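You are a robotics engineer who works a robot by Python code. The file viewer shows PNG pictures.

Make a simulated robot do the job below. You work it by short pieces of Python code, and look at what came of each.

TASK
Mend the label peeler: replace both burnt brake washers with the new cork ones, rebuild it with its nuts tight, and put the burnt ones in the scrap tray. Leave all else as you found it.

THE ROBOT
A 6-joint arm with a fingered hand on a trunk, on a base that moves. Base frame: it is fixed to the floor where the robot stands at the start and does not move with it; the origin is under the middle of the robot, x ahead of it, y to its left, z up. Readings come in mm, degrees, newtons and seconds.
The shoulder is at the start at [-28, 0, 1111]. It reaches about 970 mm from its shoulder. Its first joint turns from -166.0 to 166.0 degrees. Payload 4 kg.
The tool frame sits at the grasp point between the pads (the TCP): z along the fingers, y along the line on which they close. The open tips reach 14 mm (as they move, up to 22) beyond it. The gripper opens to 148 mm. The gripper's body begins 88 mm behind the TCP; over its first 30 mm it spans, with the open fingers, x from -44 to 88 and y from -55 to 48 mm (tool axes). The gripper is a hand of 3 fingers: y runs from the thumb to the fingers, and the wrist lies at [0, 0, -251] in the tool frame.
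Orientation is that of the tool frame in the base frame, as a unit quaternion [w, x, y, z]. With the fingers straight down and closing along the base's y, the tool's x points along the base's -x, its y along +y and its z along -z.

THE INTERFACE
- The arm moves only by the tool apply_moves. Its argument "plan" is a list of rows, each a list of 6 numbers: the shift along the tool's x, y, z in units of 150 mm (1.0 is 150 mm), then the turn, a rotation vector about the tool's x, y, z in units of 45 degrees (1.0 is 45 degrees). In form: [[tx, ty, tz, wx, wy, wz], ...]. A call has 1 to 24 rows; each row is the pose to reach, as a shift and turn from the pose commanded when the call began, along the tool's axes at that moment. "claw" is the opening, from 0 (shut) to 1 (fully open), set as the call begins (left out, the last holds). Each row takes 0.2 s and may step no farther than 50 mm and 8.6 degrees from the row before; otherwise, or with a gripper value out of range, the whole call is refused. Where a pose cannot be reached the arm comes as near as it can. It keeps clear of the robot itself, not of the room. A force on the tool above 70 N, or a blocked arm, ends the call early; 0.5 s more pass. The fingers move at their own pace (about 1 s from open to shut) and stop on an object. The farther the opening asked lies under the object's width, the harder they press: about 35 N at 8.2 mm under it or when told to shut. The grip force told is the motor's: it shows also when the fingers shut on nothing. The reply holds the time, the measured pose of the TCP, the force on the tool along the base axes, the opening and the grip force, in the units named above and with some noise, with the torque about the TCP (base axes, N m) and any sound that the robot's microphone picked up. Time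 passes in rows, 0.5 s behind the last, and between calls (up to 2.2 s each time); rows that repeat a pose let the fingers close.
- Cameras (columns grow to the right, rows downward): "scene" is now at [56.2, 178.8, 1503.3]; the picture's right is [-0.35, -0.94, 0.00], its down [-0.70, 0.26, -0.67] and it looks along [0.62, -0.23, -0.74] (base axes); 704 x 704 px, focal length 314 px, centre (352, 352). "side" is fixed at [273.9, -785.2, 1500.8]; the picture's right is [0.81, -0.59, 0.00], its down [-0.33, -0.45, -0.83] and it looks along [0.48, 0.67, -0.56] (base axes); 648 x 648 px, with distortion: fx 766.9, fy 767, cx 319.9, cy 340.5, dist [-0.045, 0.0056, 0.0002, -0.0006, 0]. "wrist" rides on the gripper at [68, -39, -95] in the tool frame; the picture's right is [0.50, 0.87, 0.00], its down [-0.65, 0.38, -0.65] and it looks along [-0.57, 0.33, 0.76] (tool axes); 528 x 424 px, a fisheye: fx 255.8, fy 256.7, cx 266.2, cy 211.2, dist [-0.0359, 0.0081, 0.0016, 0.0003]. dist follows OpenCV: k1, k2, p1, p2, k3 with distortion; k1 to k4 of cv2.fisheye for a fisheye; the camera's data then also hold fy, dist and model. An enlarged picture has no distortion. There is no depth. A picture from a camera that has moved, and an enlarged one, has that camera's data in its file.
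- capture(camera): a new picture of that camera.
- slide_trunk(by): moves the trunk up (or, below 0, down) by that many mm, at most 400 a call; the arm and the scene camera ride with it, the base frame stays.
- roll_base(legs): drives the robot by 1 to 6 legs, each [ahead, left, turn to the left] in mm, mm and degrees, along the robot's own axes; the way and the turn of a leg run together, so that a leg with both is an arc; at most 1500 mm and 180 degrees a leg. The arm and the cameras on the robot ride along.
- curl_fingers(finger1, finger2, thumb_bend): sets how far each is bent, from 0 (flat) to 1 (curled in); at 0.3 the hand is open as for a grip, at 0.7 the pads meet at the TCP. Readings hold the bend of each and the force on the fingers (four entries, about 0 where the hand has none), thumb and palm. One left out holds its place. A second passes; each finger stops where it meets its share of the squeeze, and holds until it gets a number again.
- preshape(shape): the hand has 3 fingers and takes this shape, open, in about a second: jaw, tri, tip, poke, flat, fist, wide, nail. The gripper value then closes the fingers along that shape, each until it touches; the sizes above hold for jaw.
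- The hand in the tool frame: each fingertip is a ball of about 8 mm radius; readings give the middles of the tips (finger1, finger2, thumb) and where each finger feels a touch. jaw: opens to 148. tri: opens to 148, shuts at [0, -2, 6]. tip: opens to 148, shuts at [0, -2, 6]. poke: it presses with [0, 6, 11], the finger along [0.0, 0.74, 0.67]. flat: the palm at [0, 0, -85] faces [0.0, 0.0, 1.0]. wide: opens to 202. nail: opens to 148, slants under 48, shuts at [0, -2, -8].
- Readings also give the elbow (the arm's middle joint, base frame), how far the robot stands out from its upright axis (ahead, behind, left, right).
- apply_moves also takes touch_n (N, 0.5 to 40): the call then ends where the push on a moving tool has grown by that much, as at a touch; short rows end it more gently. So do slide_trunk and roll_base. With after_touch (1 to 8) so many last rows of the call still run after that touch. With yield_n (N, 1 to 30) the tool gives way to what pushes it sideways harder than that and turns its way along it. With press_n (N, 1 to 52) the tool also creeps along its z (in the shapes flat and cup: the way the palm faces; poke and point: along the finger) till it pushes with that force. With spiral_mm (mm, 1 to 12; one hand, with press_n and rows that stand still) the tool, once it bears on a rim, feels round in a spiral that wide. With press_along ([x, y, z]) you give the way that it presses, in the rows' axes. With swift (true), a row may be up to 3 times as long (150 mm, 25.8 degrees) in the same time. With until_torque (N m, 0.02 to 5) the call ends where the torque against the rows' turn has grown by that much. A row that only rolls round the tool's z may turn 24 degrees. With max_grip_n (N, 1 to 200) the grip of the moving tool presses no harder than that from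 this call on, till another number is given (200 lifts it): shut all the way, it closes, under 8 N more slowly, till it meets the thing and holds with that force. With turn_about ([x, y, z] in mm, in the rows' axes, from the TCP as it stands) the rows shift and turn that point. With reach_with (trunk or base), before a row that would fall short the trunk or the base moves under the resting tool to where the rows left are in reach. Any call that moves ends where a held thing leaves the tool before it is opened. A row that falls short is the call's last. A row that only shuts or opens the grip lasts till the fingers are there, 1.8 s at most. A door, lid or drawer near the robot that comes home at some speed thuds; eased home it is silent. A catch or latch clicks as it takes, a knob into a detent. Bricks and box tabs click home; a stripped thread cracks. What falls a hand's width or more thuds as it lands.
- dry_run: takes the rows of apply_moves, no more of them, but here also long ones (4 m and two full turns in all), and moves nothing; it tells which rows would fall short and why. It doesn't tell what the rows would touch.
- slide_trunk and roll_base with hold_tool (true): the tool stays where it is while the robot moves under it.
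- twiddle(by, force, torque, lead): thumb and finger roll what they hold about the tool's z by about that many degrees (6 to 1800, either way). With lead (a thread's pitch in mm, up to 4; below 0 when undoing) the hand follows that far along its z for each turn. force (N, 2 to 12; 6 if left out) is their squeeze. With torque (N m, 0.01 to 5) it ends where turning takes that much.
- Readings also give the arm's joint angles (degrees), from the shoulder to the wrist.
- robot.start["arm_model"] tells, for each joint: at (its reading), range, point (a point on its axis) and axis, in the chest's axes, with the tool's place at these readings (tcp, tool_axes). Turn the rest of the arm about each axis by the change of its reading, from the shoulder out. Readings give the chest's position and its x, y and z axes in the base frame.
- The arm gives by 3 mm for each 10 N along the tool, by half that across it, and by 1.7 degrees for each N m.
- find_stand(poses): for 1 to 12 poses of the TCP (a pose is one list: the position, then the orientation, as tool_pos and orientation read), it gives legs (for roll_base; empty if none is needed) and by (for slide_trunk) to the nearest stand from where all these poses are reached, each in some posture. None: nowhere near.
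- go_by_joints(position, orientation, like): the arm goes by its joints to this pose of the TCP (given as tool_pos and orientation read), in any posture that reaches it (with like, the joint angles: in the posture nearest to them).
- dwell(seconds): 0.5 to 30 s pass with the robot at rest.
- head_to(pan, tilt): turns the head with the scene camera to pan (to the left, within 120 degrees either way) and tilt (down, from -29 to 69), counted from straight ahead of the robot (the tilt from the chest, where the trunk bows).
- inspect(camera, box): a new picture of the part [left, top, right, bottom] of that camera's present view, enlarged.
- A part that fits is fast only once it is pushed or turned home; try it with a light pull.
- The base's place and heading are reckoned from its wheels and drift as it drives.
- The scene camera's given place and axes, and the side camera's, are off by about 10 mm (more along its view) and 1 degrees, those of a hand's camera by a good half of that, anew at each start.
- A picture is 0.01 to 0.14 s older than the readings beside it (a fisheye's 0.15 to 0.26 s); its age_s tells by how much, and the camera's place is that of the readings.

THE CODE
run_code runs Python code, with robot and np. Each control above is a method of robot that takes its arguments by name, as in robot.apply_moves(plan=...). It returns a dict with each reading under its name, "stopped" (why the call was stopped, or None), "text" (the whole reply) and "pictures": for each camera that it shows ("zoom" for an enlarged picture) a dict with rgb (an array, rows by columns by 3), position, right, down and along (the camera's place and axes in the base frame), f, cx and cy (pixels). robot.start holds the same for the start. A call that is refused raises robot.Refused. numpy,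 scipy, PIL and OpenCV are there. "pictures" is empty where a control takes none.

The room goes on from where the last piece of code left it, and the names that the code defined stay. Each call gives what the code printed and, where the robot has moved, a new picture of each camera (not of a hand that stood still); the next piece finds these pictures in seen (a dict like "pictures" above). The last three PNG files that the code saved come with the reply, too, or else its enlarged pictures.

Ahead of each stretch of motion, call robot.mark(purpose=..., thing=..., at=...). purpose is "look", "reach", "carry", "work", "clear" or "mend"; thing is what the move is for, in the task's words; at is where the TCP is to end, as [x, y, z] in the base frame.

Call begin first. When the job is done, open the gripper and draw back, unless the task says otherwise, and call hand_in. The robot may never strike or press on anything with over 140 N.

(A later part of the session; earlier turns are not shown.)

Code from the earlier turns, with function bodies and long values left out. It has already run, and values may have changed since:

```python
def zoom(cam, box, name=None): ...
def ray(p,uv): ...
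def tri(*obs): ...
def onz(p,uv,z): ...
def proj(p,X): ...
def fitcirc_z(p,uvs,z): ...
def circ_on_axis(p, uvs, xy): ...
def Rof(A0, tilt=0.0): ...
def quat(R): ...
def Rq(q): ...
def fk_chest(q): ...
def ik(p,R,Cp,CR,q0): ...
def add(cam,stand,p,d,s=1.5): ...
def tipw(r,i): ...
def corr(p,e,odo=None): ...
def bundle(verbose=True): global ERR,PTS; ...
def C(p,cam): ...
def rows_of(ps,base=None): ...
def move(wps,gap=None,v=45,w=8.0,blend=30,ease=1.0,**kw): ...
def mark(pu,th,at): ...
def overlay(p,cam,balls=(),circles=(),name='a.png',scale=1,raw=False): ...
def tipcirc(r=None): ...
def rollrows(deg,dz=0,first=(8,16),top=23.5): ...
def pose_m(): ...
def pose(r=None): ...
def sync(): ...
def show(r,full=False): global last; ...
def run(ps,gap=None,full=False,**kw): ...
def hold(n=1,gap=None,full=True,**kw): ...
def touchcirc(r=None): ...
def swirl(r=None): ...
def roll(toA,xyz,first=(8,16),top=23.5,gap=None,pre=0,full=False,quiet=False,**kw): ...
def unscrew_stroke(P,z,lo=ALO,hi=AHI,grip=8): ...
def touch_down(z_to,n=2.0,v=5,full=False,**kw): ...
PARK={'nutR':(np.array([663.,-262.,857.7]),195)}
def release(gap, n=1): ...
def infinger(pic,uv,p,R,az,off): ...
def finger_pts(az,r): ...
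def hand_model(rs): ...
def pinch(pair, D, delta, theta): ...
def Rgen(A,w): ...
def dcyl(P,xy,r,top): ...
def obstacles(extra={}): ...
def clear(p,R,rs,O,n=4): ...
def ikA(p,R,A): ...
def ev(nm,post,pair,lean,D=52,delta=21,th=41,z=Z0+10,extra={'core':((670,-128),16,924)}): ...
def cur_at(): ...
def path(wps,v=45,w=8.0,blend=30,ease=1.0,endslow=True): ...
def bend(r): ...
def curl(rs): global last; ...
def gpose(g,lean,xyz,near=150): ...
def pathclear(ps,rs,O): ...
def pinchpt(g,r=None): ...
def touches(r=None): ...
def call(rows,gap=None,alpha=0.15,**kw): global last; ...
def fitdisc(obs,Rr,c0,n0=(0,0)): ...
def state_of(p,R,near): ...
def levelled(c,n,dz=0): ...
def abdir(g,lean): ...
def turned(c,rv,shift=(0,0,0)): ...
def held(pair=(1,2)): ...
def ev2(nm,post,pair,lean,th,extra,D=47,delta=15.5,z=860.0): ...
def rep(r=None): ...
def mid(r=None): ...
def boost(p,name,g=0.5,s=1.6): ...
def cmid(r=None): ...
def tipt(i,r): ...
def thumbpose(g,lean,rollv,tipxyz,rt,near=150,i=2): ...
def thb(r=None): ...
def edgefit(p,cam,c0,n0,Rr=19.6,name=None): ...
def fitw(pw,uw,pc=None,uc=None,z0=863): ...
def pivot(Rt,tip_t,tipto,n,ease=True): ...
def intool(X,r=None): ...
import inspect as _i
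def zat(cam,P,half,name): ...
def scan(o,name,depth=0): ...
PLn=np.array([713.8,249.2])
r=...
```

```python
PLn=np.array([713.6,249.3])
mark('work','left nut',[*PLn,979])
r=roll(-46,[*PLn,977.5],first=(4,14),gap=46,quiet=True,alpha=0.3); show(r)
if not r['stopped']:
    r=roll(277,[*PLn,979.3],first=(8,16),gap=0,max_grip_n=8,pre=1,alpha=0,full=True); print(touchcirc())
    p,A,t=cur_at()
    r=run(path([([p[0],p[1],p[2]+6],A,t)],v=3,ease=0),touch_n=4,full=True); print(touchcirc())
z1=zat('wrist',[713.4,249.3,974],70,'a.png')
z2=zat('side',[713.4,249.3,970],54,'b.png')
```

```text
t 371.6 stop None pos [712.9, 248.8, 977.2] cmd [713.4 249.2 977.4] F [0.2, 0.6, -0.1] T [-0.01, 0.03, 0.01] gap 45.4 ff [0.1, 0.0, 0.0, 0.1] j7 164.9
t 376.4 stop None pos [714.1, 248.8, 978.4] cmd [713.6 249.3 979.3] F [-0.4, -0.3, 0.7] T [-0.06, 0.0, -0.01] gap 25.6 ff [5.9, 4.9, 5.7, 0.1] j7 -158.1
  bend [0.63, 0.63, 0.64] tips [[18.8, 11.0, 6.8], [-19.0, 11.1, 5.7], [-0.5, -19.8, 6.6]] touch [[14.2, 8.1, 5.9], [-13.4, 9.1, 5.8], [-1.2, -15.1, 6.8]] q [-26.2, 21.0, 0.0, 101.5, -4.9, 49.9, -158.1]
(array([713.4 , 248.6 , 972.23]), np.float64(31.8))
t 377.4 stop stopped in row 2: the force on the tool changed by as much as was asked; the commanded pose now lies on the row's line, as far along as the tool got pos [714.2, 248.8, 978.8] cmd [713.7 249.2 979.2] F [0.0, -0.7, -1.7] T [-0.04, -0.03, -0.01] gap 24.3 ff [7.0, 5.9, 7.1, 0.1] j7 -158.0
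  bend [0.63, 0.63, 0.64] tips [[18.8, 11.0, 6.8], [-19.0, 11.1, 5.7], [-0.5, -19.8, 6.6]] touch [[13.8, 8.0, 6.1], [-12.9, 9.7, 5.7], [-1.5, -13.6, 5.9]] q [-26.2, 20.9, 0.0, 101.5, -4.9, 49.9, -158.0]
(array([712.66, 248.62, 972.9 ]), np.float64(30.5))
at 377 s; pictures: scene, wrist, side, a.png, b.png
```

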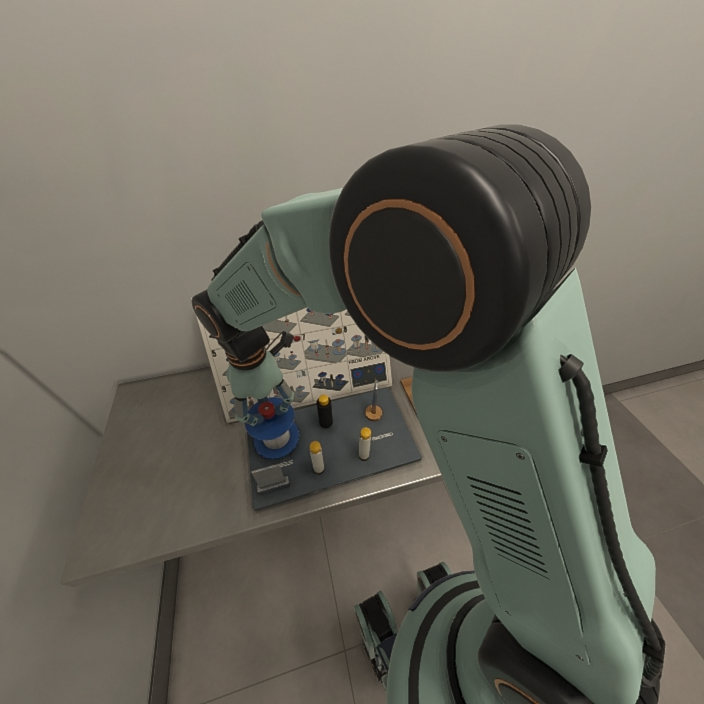

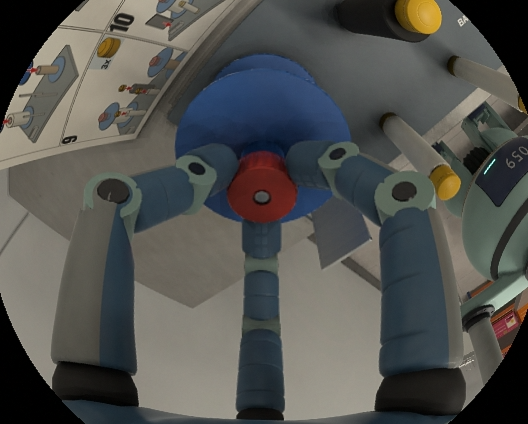

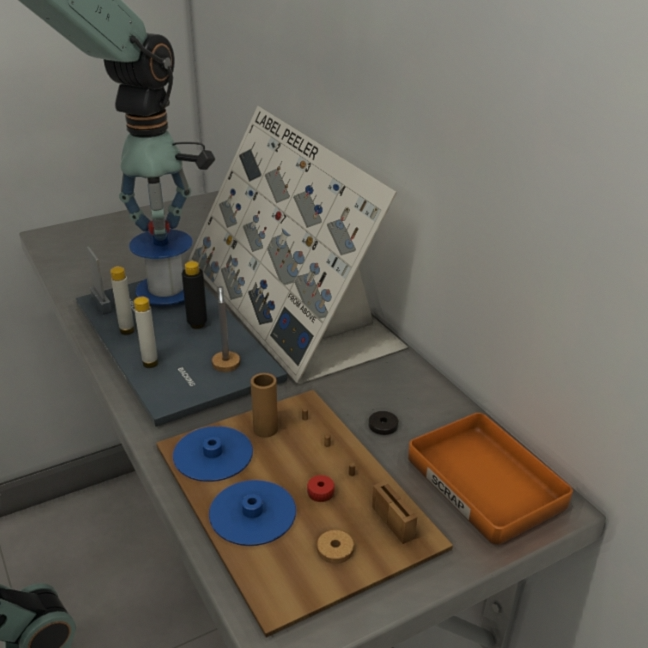

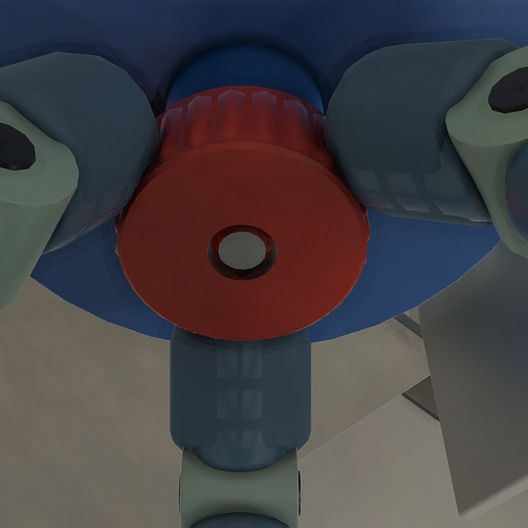

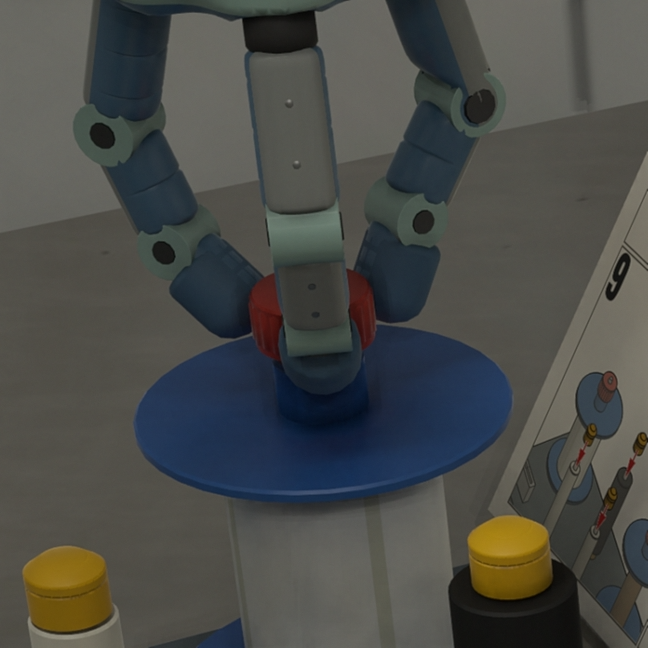

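```python
mark('work','left nut',[*PLn,986])
r=roll(0,[*PLn,978.5],first=(4,14),gap=46,quiet=True,alpha=0.3); show(r)
if not r['stopped']:
    r=roll(200,[*PLn,980.8],first=(8,16),gap=0,max_grip_n=8,pre=1,alpha=0,full=True); print(touchcirc())
    p,A,t=cur_at()
    r=run(path([([p[0],p[1],p[2]+7],A,t)],v=3,ease=0),touch_n=5,full=True); print(touchcirc())
z1=zat('wrist',[713.4,249.3,980],70,'a.png')
z2=zat('side',[713.4,249.3,970],54,'b.png')
```

```text
t 381.2 stop None pos [713.8, 249.1, 978.4] cmd [713.7 249.2 978.5] F [0.8, -0.4, 0.7] T [-0.01, 0.02, 0.01] gap 48.3 ff [0.0, 0.1, 0.1, 0.0] j7 118.5
t 384.7 stop None pos [714.2, 248.7, 979.2] cmd [713.6 249.3 980.8] F [0.2, -0.6, -0.1] T [0.01, -0.03, -0.01] gap 27.0 ff [6.8, 7.6, 7.6, 0.0] j7 -81.5
  bend [0.63, 0.63, 0.63] tips [[18.9, 10.9, 5.3], [-18.5, 10.0, 6.9], [0.5, -21.0, 6.8]] touch [[14.8, 6.5, 5.2], [-13.4, 8.1, 6.1], [-1.2, -15.1, 5.9]] q [-26.1, 20.8, 0.0, 101.7, -4.6, 49.8, -81.5]
(array([713.76, 249.11, 973.47]), np.float64(31.4))
t 385.6 stop None pos [712.8, 249.6, 986.8] cmd [713.5 249.3 987.6] F [-0.2, 0.3, -0.5] T [-0.02, -0.03, -0.02] gap 27.0 ff [6.6, 7.6, 7.4, 0.0] j7 -81.5
  bend [0.63, 0.63, 0.63] tips [[18.9, 10.9, 5.3], [-18.5, 10.0, 6.9], [-0.1, -19.8, 5.1]] touch [[14.0, 8.1, 5.7], [-13.3, 9.5, 5.9], [-0.9, -15.0, 5.4]] q [-26.2, 20.1, 0.0, 101.4, -4.6, 50.8, -81.5]
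(array([712.6 , 250.42, 981.14]), np.float64(31.7))
at 386 s; pictures: scene, wrist, side, a.png, b.png
```

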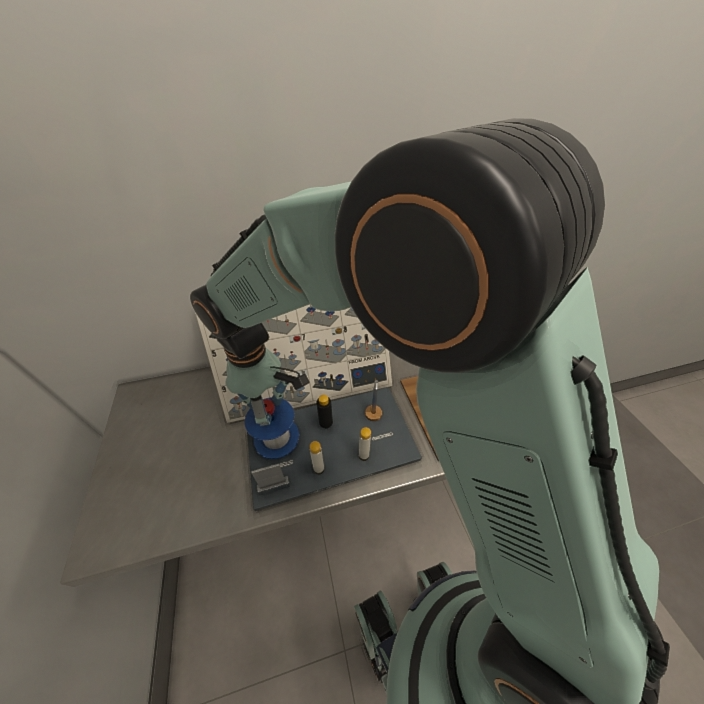

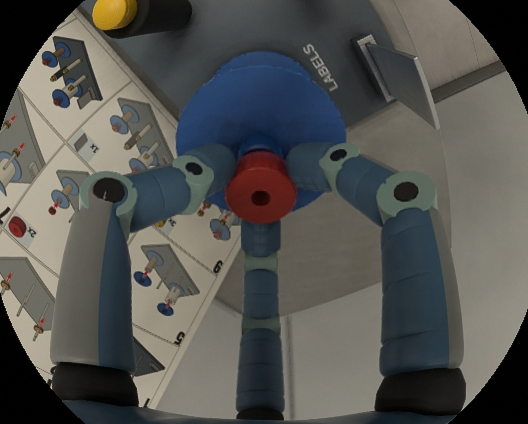

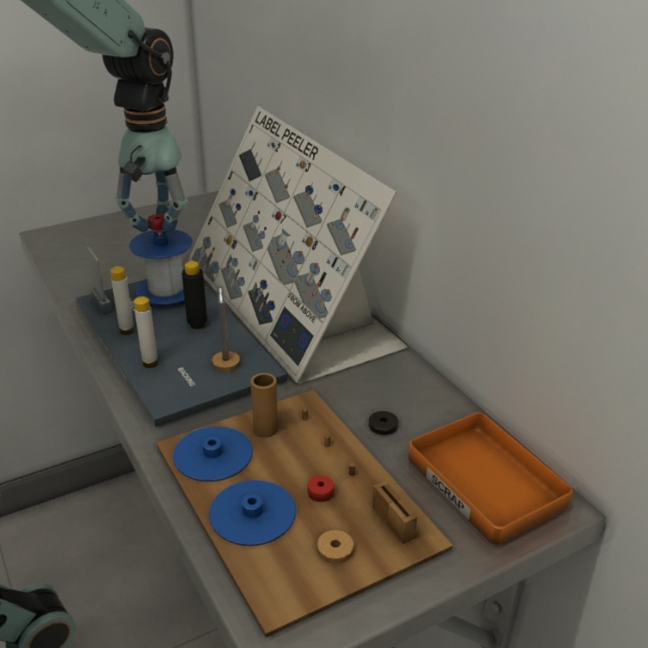

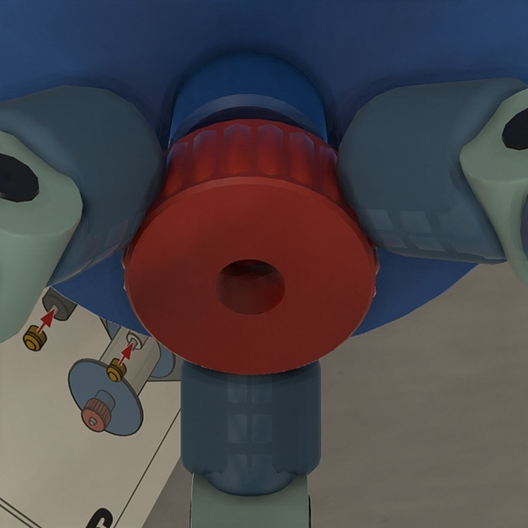

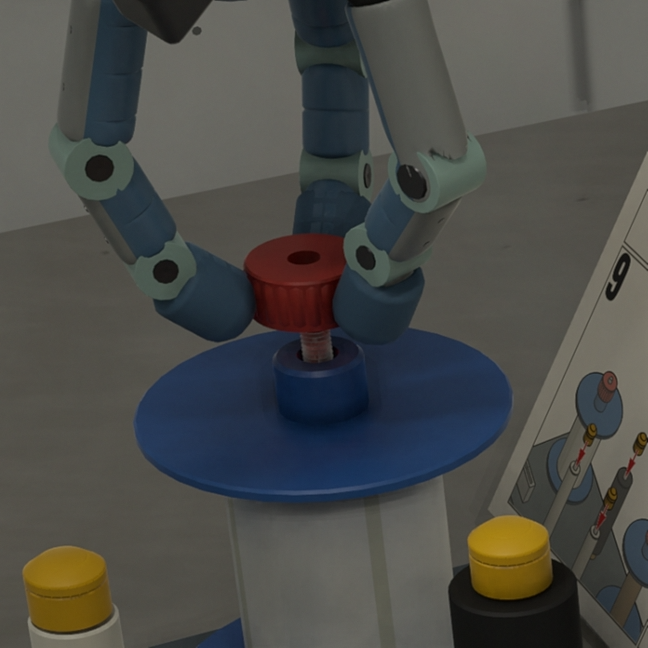

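```python
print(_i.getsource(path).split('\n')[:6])
Z=np.zeros(2)
OL=obstacles({'Lfl':(PLn,50,946),'Lpost':(PLn,12,980)})
p,A,t=cur_at()
tgt=np.array([762,408.])
wps=[([p[0],p[1],1018],A,Z),([tgt[0]-5,tgt[1]-15,1018],160,Z),([*tgt,930],150,Z),([*tgt,862],150,Z)]
ps=path(wps,v=36,blend=[14,50,20])
print(len(ps),pathclear(ps[4:],[20,20,20],OL),clear(*ps[-1],[32,32,32],OL))
mark('carry','left nut',[*tgt,851])
r=run(ps)
if not r['stopped']:
    r=touch_down(843,n=2.0,v=4,full=True)
```

```text
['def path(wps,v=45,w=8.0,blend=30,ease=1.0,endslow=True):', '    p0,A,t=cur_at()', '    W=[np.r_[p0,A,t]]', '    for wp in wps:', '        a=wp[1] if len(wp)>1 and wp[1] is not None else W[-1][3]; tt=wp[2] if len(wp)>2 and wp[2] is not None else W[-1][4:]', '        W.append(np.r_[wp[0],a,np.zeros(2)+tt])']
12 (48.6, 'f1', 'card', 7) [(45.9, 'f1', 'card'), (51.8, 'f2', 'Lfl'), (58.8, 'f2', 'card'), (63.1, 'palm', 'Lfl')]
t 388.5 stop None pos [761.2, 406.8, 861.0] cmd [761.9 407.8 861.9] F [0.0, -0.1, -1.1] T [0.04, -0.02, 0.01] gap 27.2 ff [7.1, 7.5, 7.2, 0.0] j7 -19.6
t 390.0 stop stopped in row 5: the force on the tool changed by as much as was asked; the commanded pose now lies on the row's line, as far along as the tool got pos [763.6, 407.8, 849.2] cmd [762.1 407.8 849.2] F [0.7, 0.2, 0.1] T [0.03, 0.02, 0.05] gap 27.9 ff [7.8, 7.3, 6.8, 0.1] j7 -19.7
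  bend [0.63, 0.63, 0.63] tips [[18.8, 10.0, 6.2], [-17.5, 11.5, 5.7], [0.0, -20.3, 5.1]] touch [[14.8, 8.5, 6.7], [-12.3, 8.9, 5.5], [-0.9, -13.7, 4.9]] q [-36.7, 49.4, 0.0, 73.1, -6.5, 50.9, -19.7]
at 390 s; pictures: scene, wrist, side
```

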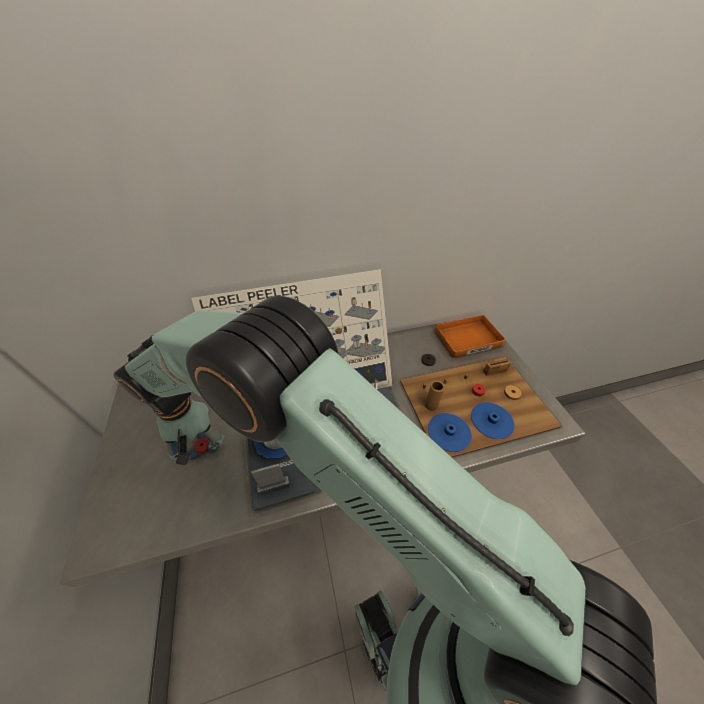

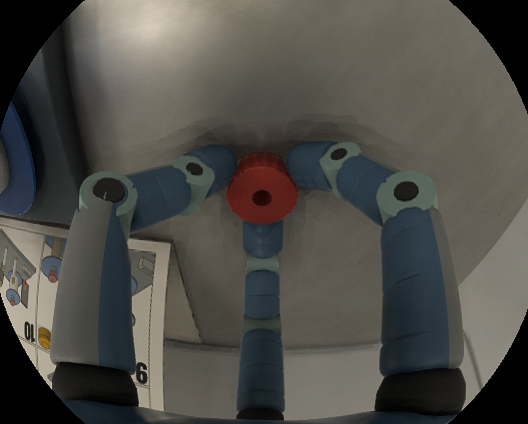

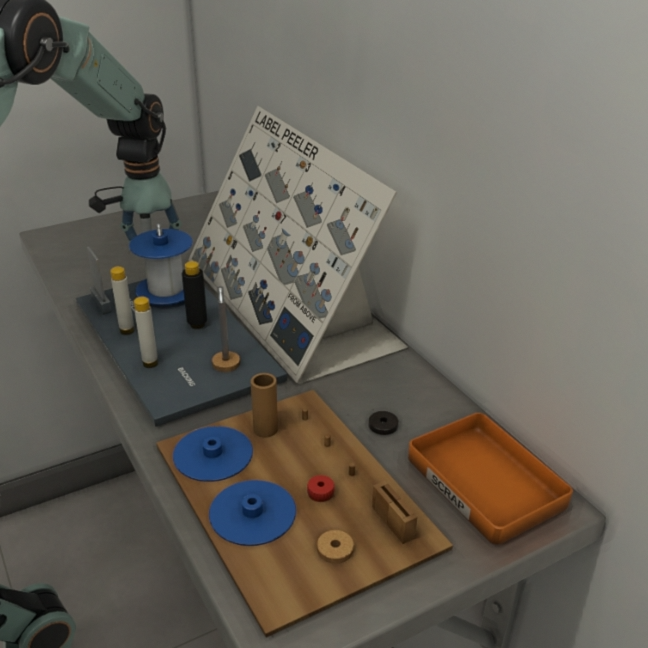

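```python
tc=touchcirc(); PARK['nutL']=(np.r_[tc[0][:2],849.2],150); print(PARK['nutL'])
mark('clear','left nut',[762,408,900])
r=release(46)
mark('reach','left upper flange',[*PLn,962])
p,A,t=cur_at()
wps=[([p[0],p[1],1012],A,Z),([*PLn,1016],165,Z),([*PLn,962.3],165,Z)]
ps=path(wps,v=42,blend=[50,22])
print(len(ps),pathclear(ps[:-4],[31,31,31],OL))
r=run(ps,gap=46,full=True)
```

```text
(array([763.39, 409.68, 849.2 ]), 150)
10 (40.9, 'f2', 'Lpost', 5)
t 392.2 stop stopped in row 2: the held thing left the tool; the commanded pose is now the measured one pos [763.5, 407.2, 857.7] cmd [763.5 407.2 857.7] F [-0.7, 0.4, -0.3] T [0.0, 0.0, -0.01] gap 46.1 ff [0.1, 0.0, 0.0, 0.0] j7 -19.8
  bend [0.58, 0.58, 0.58] tips [[26.7, 15.3, 6.1], [-26.6, 15.3, 5.5], [0.1, -31.0, 5.8]] touch None q [-36.7, 48.7, 0.0, 72.9, -6.4, 51.7, -19.8]
at 392 s; pictures: scene, wrist, side
```

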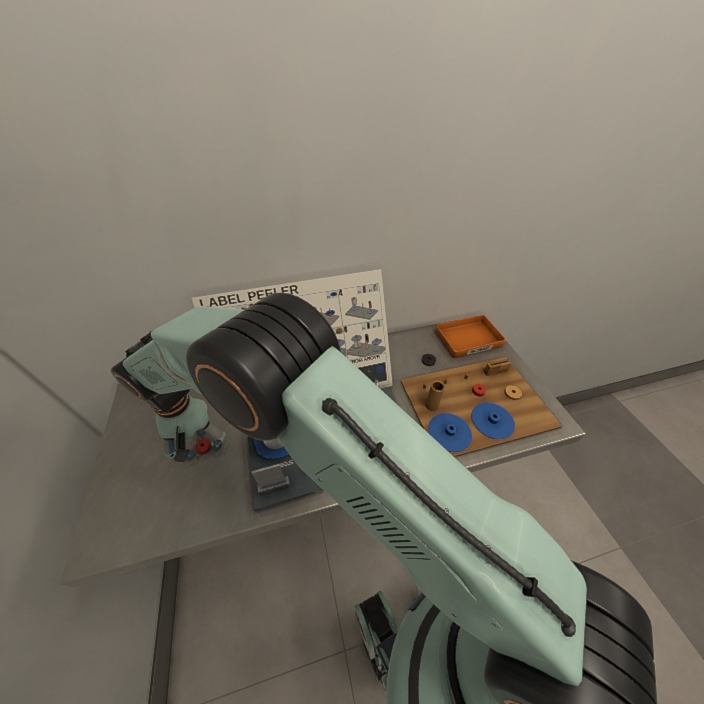

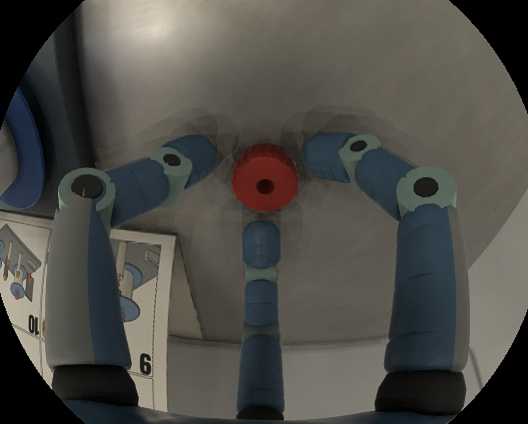

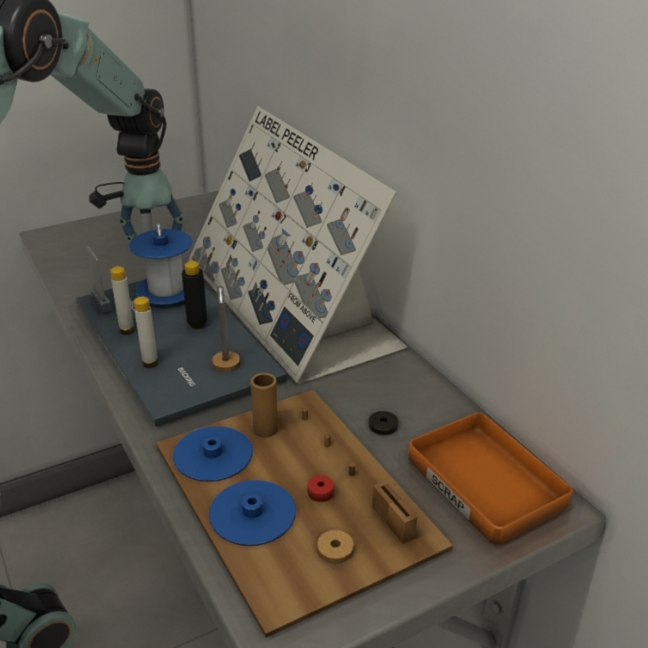

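```python
zn=zat('wrist',[763.4,409.7,848],60,'a.png')
p,A,t=cur_at()
wps=[([p[0],p[1],1012],A,Z),([*PLn,1016],165,Z),([*PLn,962.3],165,Z)]
ps=path(wps,v=42,blend=[50,22])
r=run(ps,gap=46,full=True)
```

```text
t 394.5 stop None pos [713.2, 248.7, 964.7] cmd [713.5 249.2 962.7] F [-0.1, -0.2, 0.0] T [-0.03, -0.01, 0.01] gap 45.8 ff [0.0, 0.1, 0.0, 0.0] j7 -46.2
  bend [0.58, 0.58, 0.58] tips [[26.7, 15.3, 6.1], [-27.8, 16.1, 6.7], [0.1, -31.0, 5.8]] touch None q [-26.0, 22.1, 0.0, 102.5, -4.8, 47.9, -46.2]
at 394 s; pictures: scene, wrist, side, a.png
```

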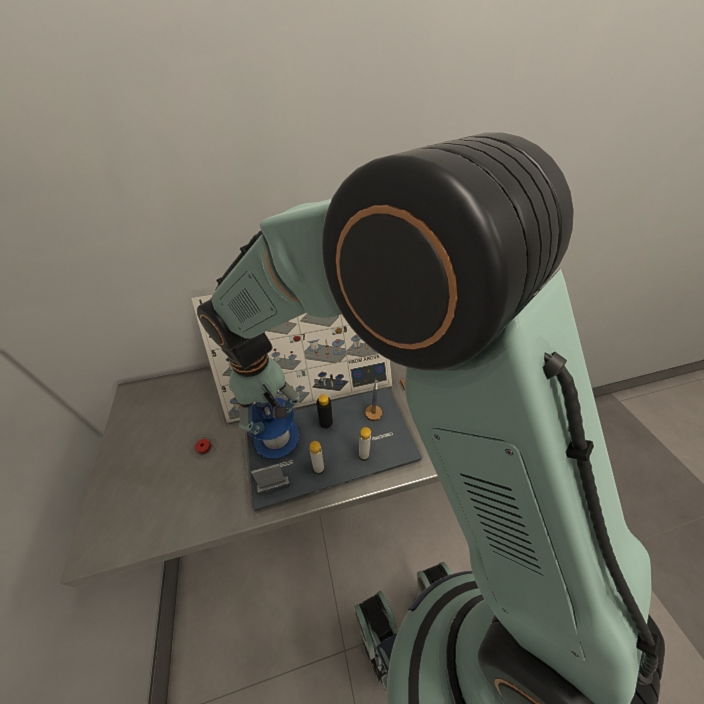

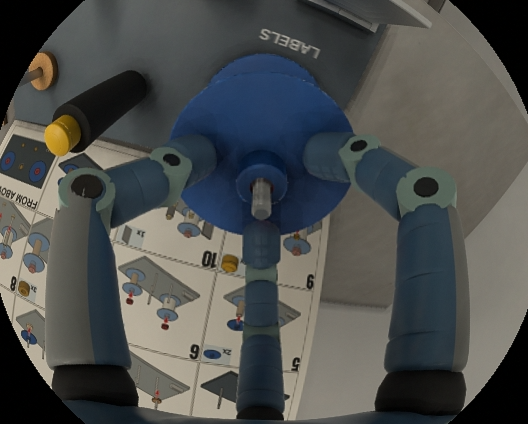

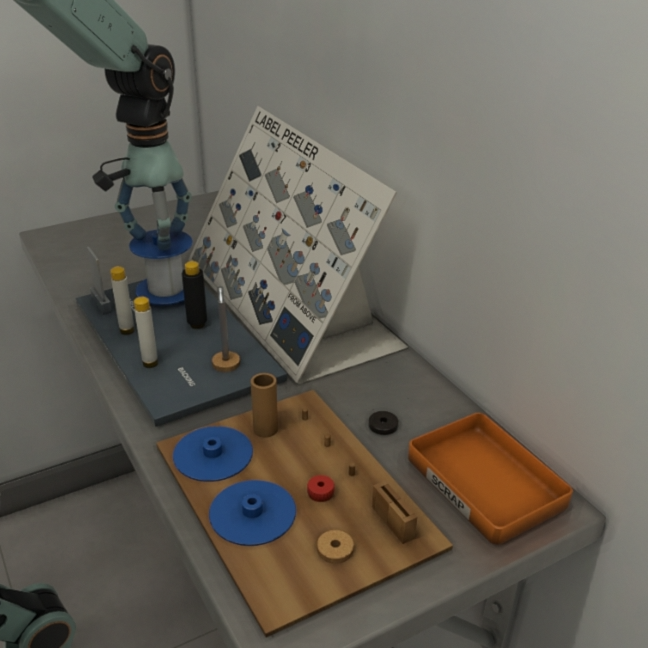

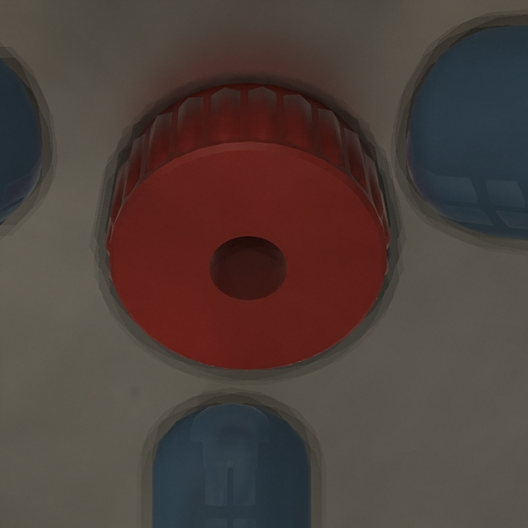

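```python
print('nut at',onz(C(zn,'wrist'),(248,266),850.5).round(1))
PARK['nutL']=(np.r_[onz(C(zn,'wrist'),(248,266),850.5)[:2],849.2],150)
p,A,t=cur_at()
r=run([(np.array([*PLn,960.8]),pose()[1])]*2,gap=0,max_grip_n=8,full=True); print(touchcirc())
if touchcirc() is not None:
    mark('carry','left upper flange',[655,535,853])
    r=run(path([([*PLn,985],A,Z)],v=10),full=True); print(touchcirc())
```

```text
nut at [766.5 410.3 850.5]
t 395.3 stop None pos [713.4, 249.2, 960.7] cmd [713.6 249.3 960.8] F [0.0, 0.0, -0.2] T [-0.03, 0.01, -0.01] gap 27.9 ff [0.0, 0.0, 0.1, 0.0] j7 -46.1
  bend [0.62, 0.62, 0.63] tips [[19.6, 11.4, 5.9], [-18.7, 12.7, 5.5], [0.2, -20.3, 6.4]] touch None q [-26.1, 22.4, 0.0, 102.5, -4.9, 47.6, -46.1]
None
at 395 s; pictures: scene, wrist, side
```

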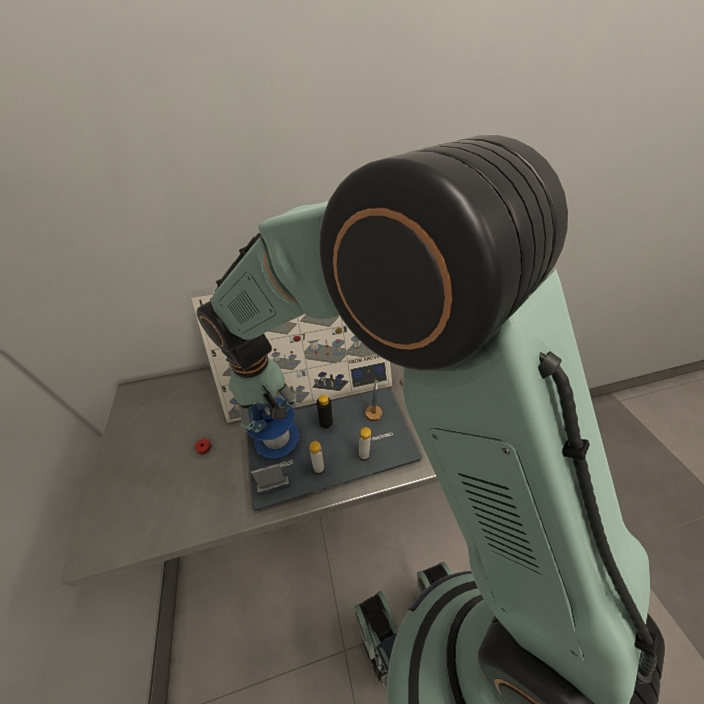

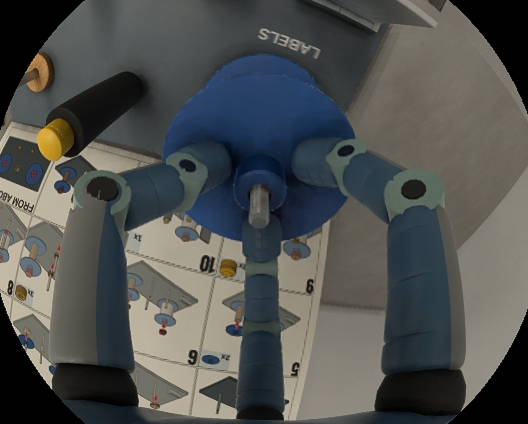

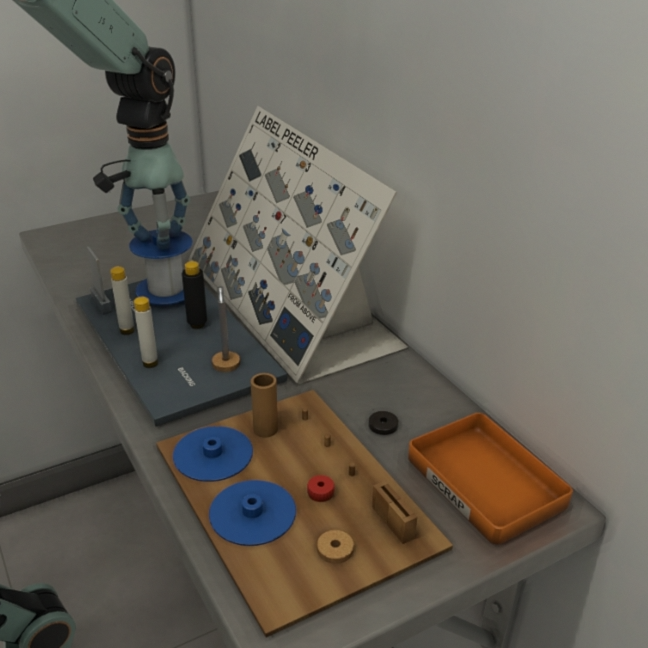

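```python
r=hold(1,gap=0); print(touchcirc())
if touchcirc() is not None:
    mark('carry','left upper flange',[655,535,853])
    p,A,t=cur_at()
    r=run(path([([*PLn,988],A,Z)],v=10),full=True); print(touchcirc())
```

```text
t 396.2 stop None pos [713.1, 248.9, 960.6] cmd [713.5 249.2 960.8] F [-1.6, -0.9, 0.7] T [0.0, -0.02, 0.01] gap 19.3 ff [6.4, 6.8, 7.6, 0.1] j7 -46.1
  bend [0.65, 0.65, 0.65] tips [[14.4, 9.1, 6.0], [-14.6, 8.6, 5.3], [0.6, -15.8, 5.6]] touch [[9.5, 6.4, 6.3], [-10.2, 5.6, 5.2], [-1.4, -10.5, 5.9]] q [-26.0, 22.4, 0.0, 102.5, -4.9, 47.6, -46.1]
(array([713.41, 249.5 , 954.8 ]), np.float64(22.4))
t 397.5 stop None pos [714.0, 250.4, 989.7] cmd [713.7 249.5 988.3] F [0.1, -1.1, 0.8] T [-0.01, -0.04, -0.01] gap 19.2 ff [6.4, 7.0, 7.2, 0.1] j7 -46.1
  bend [0.65, 0.65, 0.65] tips [[14.8, 8.5, 4.9], [-14.6, 8.6, 5.3], [0.6, -15.8, 5.6]] touch [[8.5, 6.8, 5.6], [-10.5, 5.7, 5.5], [-1.3, -11.2, 5.8]] q [-26.3, 20.2, 0.0, 101.0, -4.6, 51.3, -46.1]
(array([714.66, 250.35, 984.07]), np.float64(22.7))
at 398 s; pictures: scene, wrist, side
```

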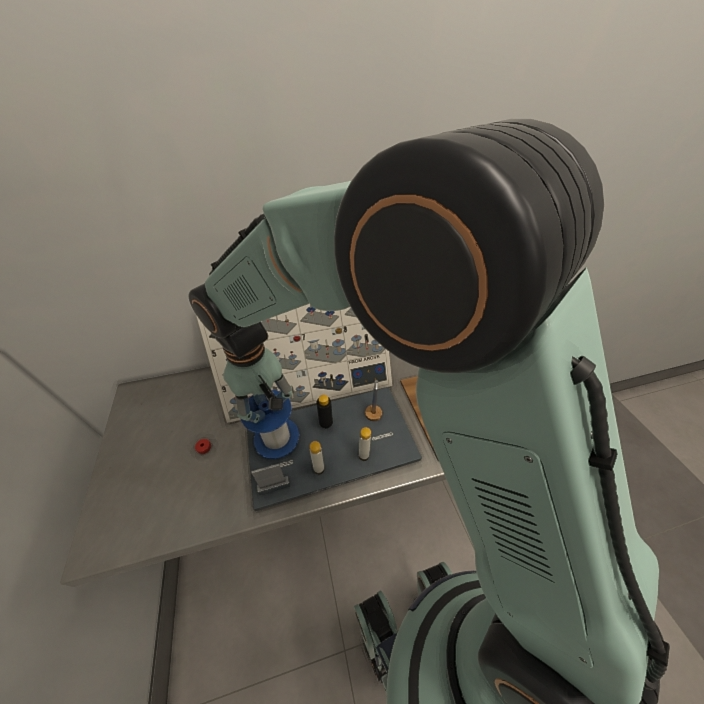

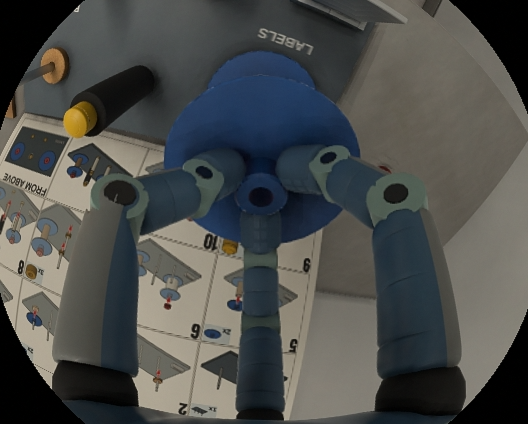

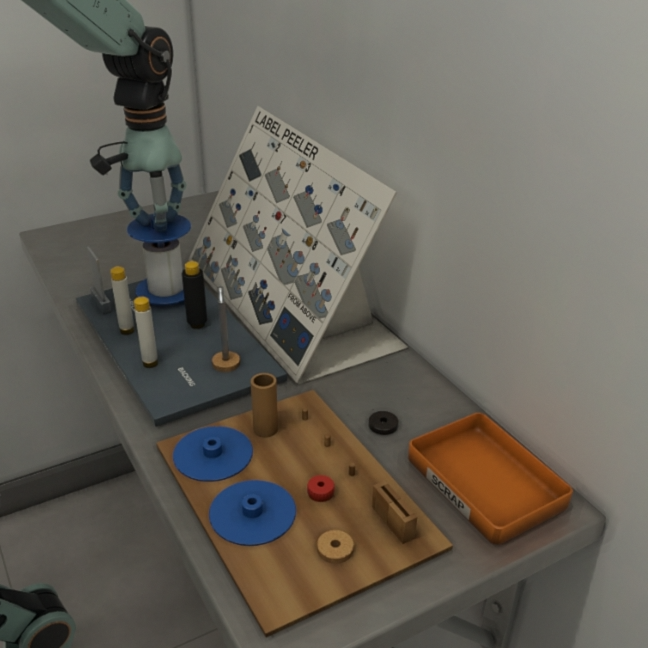

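```python
p,A,t=cur_at()
tgt=np.array([658,535.])
wps=[([p[0],p[1],1032],A,Z),([tgt[0]+8,tgt[1]-60,1020],165,Z),([*tgt,910],165,Z),([*tgt,864],165,Z)]
ps=path(wps,v=36,blend=[18,60,20])
print(len(ps),[q[0].round(0).tolist() for q in ps])
r=run(ps)
if not r['stopped']:
    r=touch_down(845,n=2.0,v=4,full=True); print(touchcirc())
```

```text
14 [[714.0, 249.0, 1002.0], [711.0, 260.0, 1031.0], [704.0, 294.0, 1030.0], [697.0, 327.0, 1028.0], [690.0, 360.0, 1026.0], [683.0, 394.0, 1024.0], [676.0, 427.0, 1022.0], [670.0, 459.0, 1012.0], [665.0, 486.0, 992.0], [662.0, 505.0, 964.0], [660.0, 522.0, 935.0], [658.0, 534.0, 903.0], [658.0, 535.0, 874.0], [658.0, 535.0, 864.0]]
t 400.8 stop None pos [659.2, 535.3, 864.1] cmd [658.2 535.  864. ] F [-0.3, -1.0, -0.4] T [0.03, 0.01, 0.01] gap 19.7 ff [4.0, 5.6, 5.5, 0.0] j7 -19.0
t 402.2 stop stopped in row 5: the force on the tool changed by as much as was asked; the commanded pose now lies on the row's line, as far along as the tool got pos [657.5, 534.1, 852.1] cmd [658.1 534.9 852. ] F [-0.1, 0.4, 0.9] T [-0.05, -0.01, -0.01] gap 19.4 ff [4.2, 6.5, 7.8, 0.0] j7 -18.9
  bend [0.65, 0.65, 0.65] tips [[14.9, 7.9, 4.9], [-15.1, 9.4, 6.4], [0.6, -15.8, 5.6]] touch [[9.6, 7.4, 4.9], [-10.7, 6.3, 5.0], [-0.8, -12.3, 8.2]] q [-51.7, 52.5, 0.0, 69.1, -8.2, 53.4, -18.9]
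(array([657.67, 534.03, 846.07]), np.float64(24.6))
at 402 s; pictures: scene, wrist, side
```

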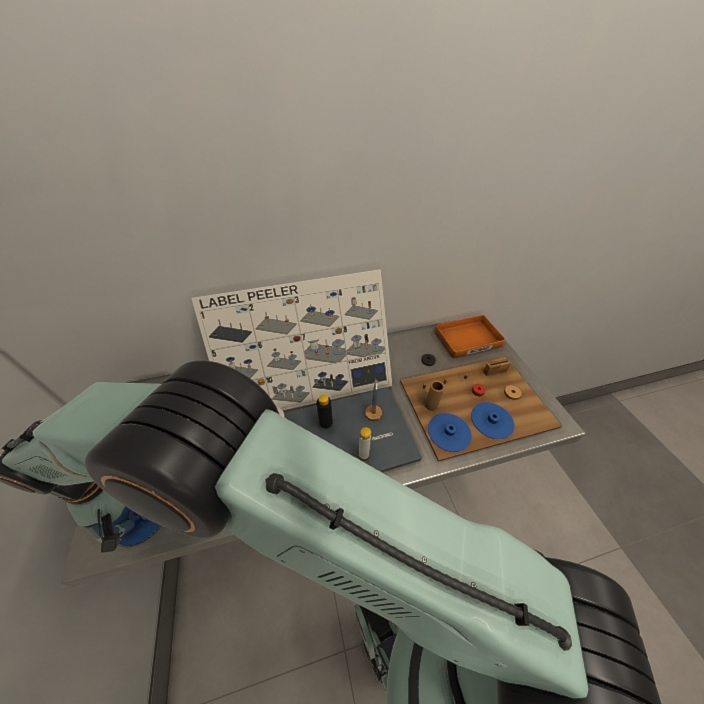

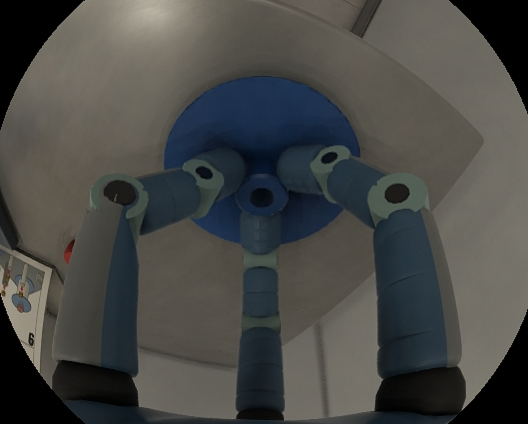

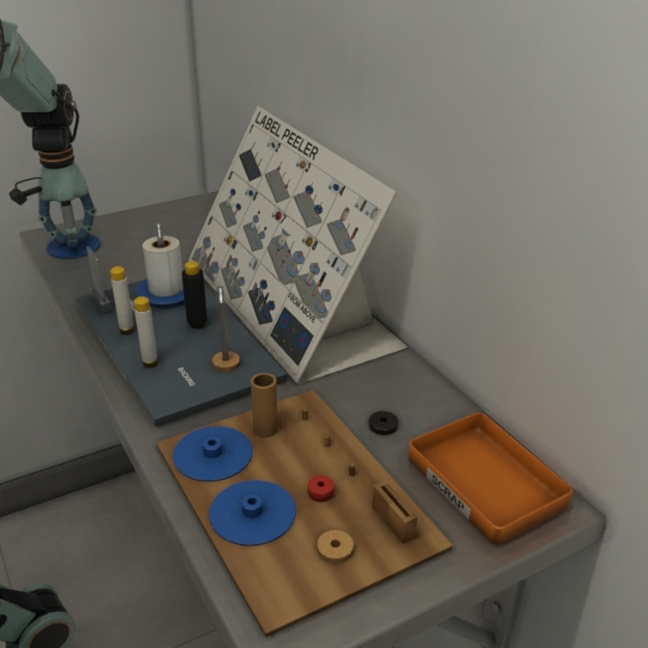

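```python
PARK['ufL']=(np.array([657.7,534.2,852.1]),165)
zr0=zat('side',[713.4,249.3,910],60,'b.png')
mark('clear','left upper flange',[658,535,900])
r=release(60); show(r)
mark('reach','label roll',[*PLn,928])
p,A,t=cur_at()
OL=obstacles({'Lroll':(PLn,30,942.5),'Lpost':(PLn,5,980)})
wps=[([p[0],p[1],930],A,Z),([PLn[0]-15,PLn[1]+70,1020],A,Z),([*PLn,1015],165,Z),([*PLn,927],165,Z)]
ps=path(wps,v=42,blend=[40,40,22])
print(len(ps),pathclear(ps,[50,50,50],OL),clear(*ps[-1],[50,50,50],OL))
r=run(ps,gap=84,full=True)
```

```text
t 404.3 stop None pos [657.6, 534.1, 852.1] cmd [658.  534.8 852. ] F [0.6, 0.0, 0.4] T [0.01, -0.02, -0.02] gap 55.8 ff [0.2, 0.3, 0.0, 0.0] j7 -18.9
13 (10.0, 'f0', 'Lroll', 11) [(10.0, 'f0', 'Lroll'), (10.0, 'f1', 'Lroll'), (10.0, 'f2', 'Lroll'), (29.2, 'f2', 'K')]
t 407.4 stop None pos [714.4, 250.6, 928.0] cmd [713.7 249.5 927.2] F [0.8, -0.2, 0.2] T [0.01, 0.05, -0.01] gap 83.6 ff [0.0, 0.0, 0.0, 0.0] j7 -45.7
  bend [0.47, 0.47, 0.48] tips [[44.0, 25.3, 5.8], [-42.6, 24.9, 6.5], [0.2, -50.2, 6.5]] touch None q [-25.9, 25.9, 0.0, 103.4, -5.3, 43.4, -45.7]
at 407 s; pictures: scene, wrist, side, b.png
```

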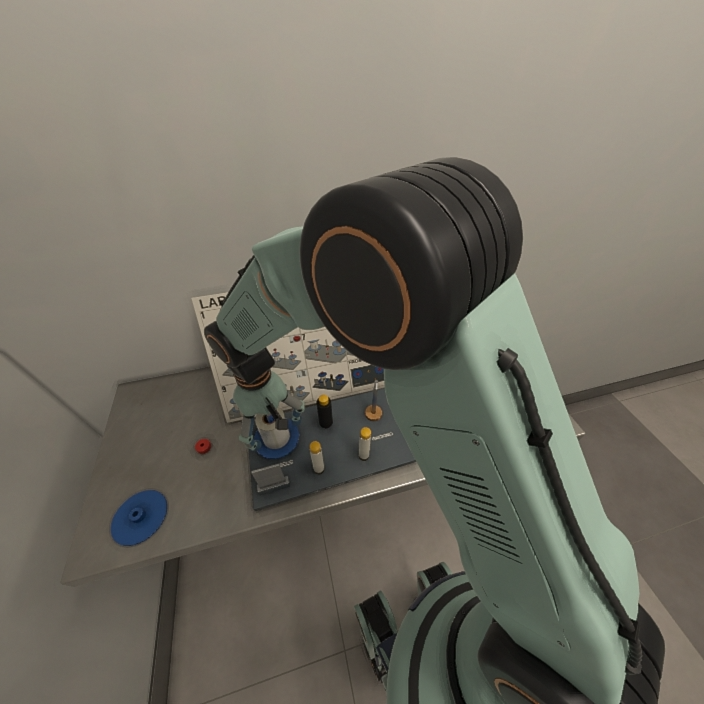

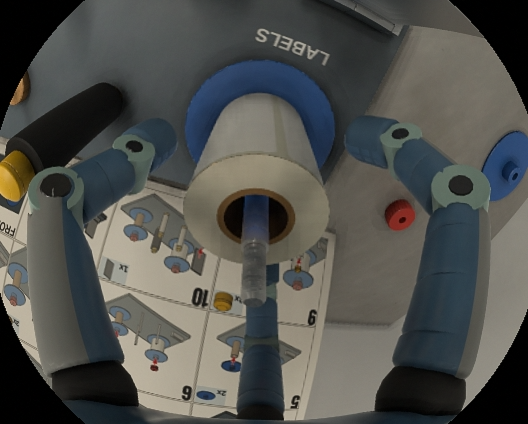

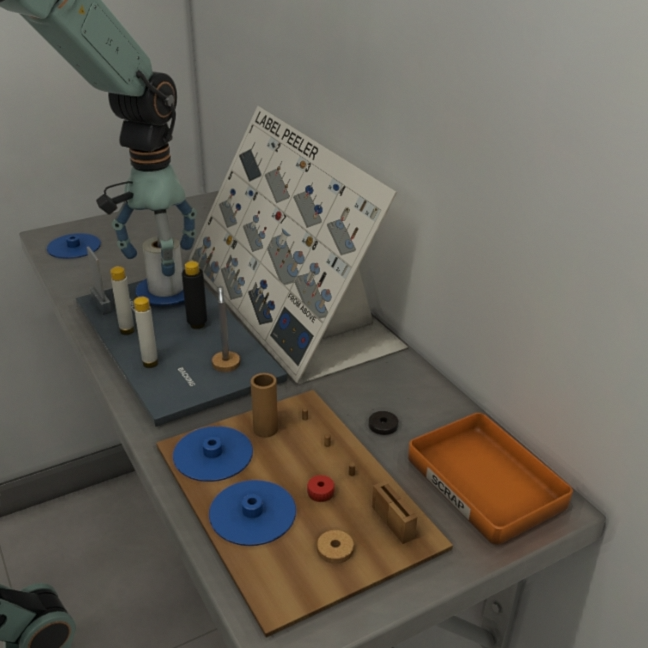

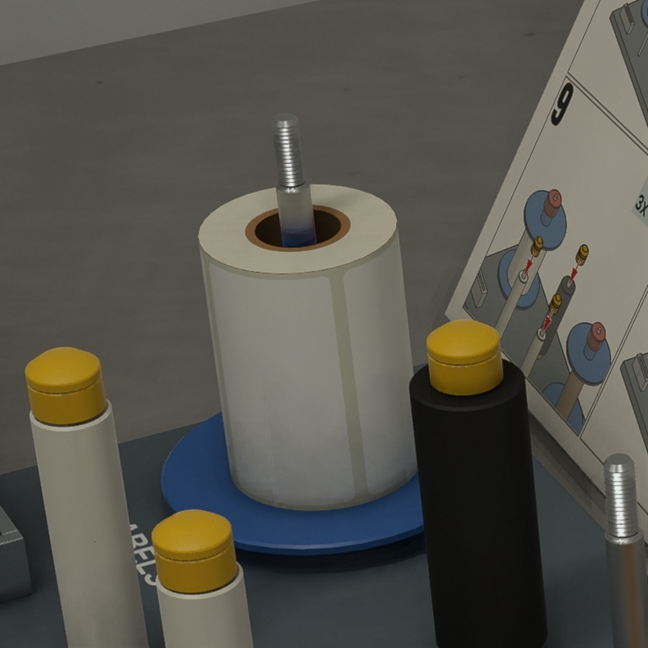

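```python
r=hold(1,gap=0,max_grip_n=9); print(touchcirc())
if touchcirc() is not None:
    mark('carry','label roll',[800,525,900])
    p,A,t=cur_at(); c=touchcirc()[0]
    r=run(path([([713.6,249.6,1000],A,Z)],v=16),full=True); print(touchcirc())
```

```text
t 409.3 stop None pos [714.7, 250.6, 927.6] cmd [713.9 249.7 927.2] F [-0.4, -0.1, 1.1] T [0.01, 0.0, 0.01] gap 54.1 ff [6.9, 7.0, 7.0, 0.1] j7 -45.7
  bend [0.56, 0.56, 0.55] tips [[29.1, 17.1, 4.4], [-28.5, 16.6, 5.3], [0.5, -33.9, 4.7]] touch [[23.9, 14.0, 4.9], [-24.0, 14.1, 4.7], [-0.5, -29.7, 4.6]] q [-25.9, 25.9, 0.0, 103.4, -5.3, 43.3, -45.7]
(array([714.46, 249.35, 922.87]), np.float64(56.9))
t 411.2 stop None pos [713.4, 249.0, 1001.0] cmd [ 713.6  249.5 1000.2] F [0.1, 0.3, -1.9] T [0.05, -0.01, 0.03] gap 53.0 ff [7.3, 7.5, 7.3, 0.0] j7 -46.3
  bend [0.56, 0.56, 0.55] tips [[28.4, 17.4, 5.7], [-28.5, 16.6, 5.3], [0.5, -33.9, 4.7]] touch [[23.9, 13.9, 4.3], [-24.0, 13.7, 4.7], [-0.5, -27.3, 4.7]] q [-26.4, 19.3, 0.0, 100.2, -4.6, 53.2, -46.3]
(array([713.46, 249.22, 996.43]), np.float64(55.1))
at 411 s; pictures: scene, wrist, side
```

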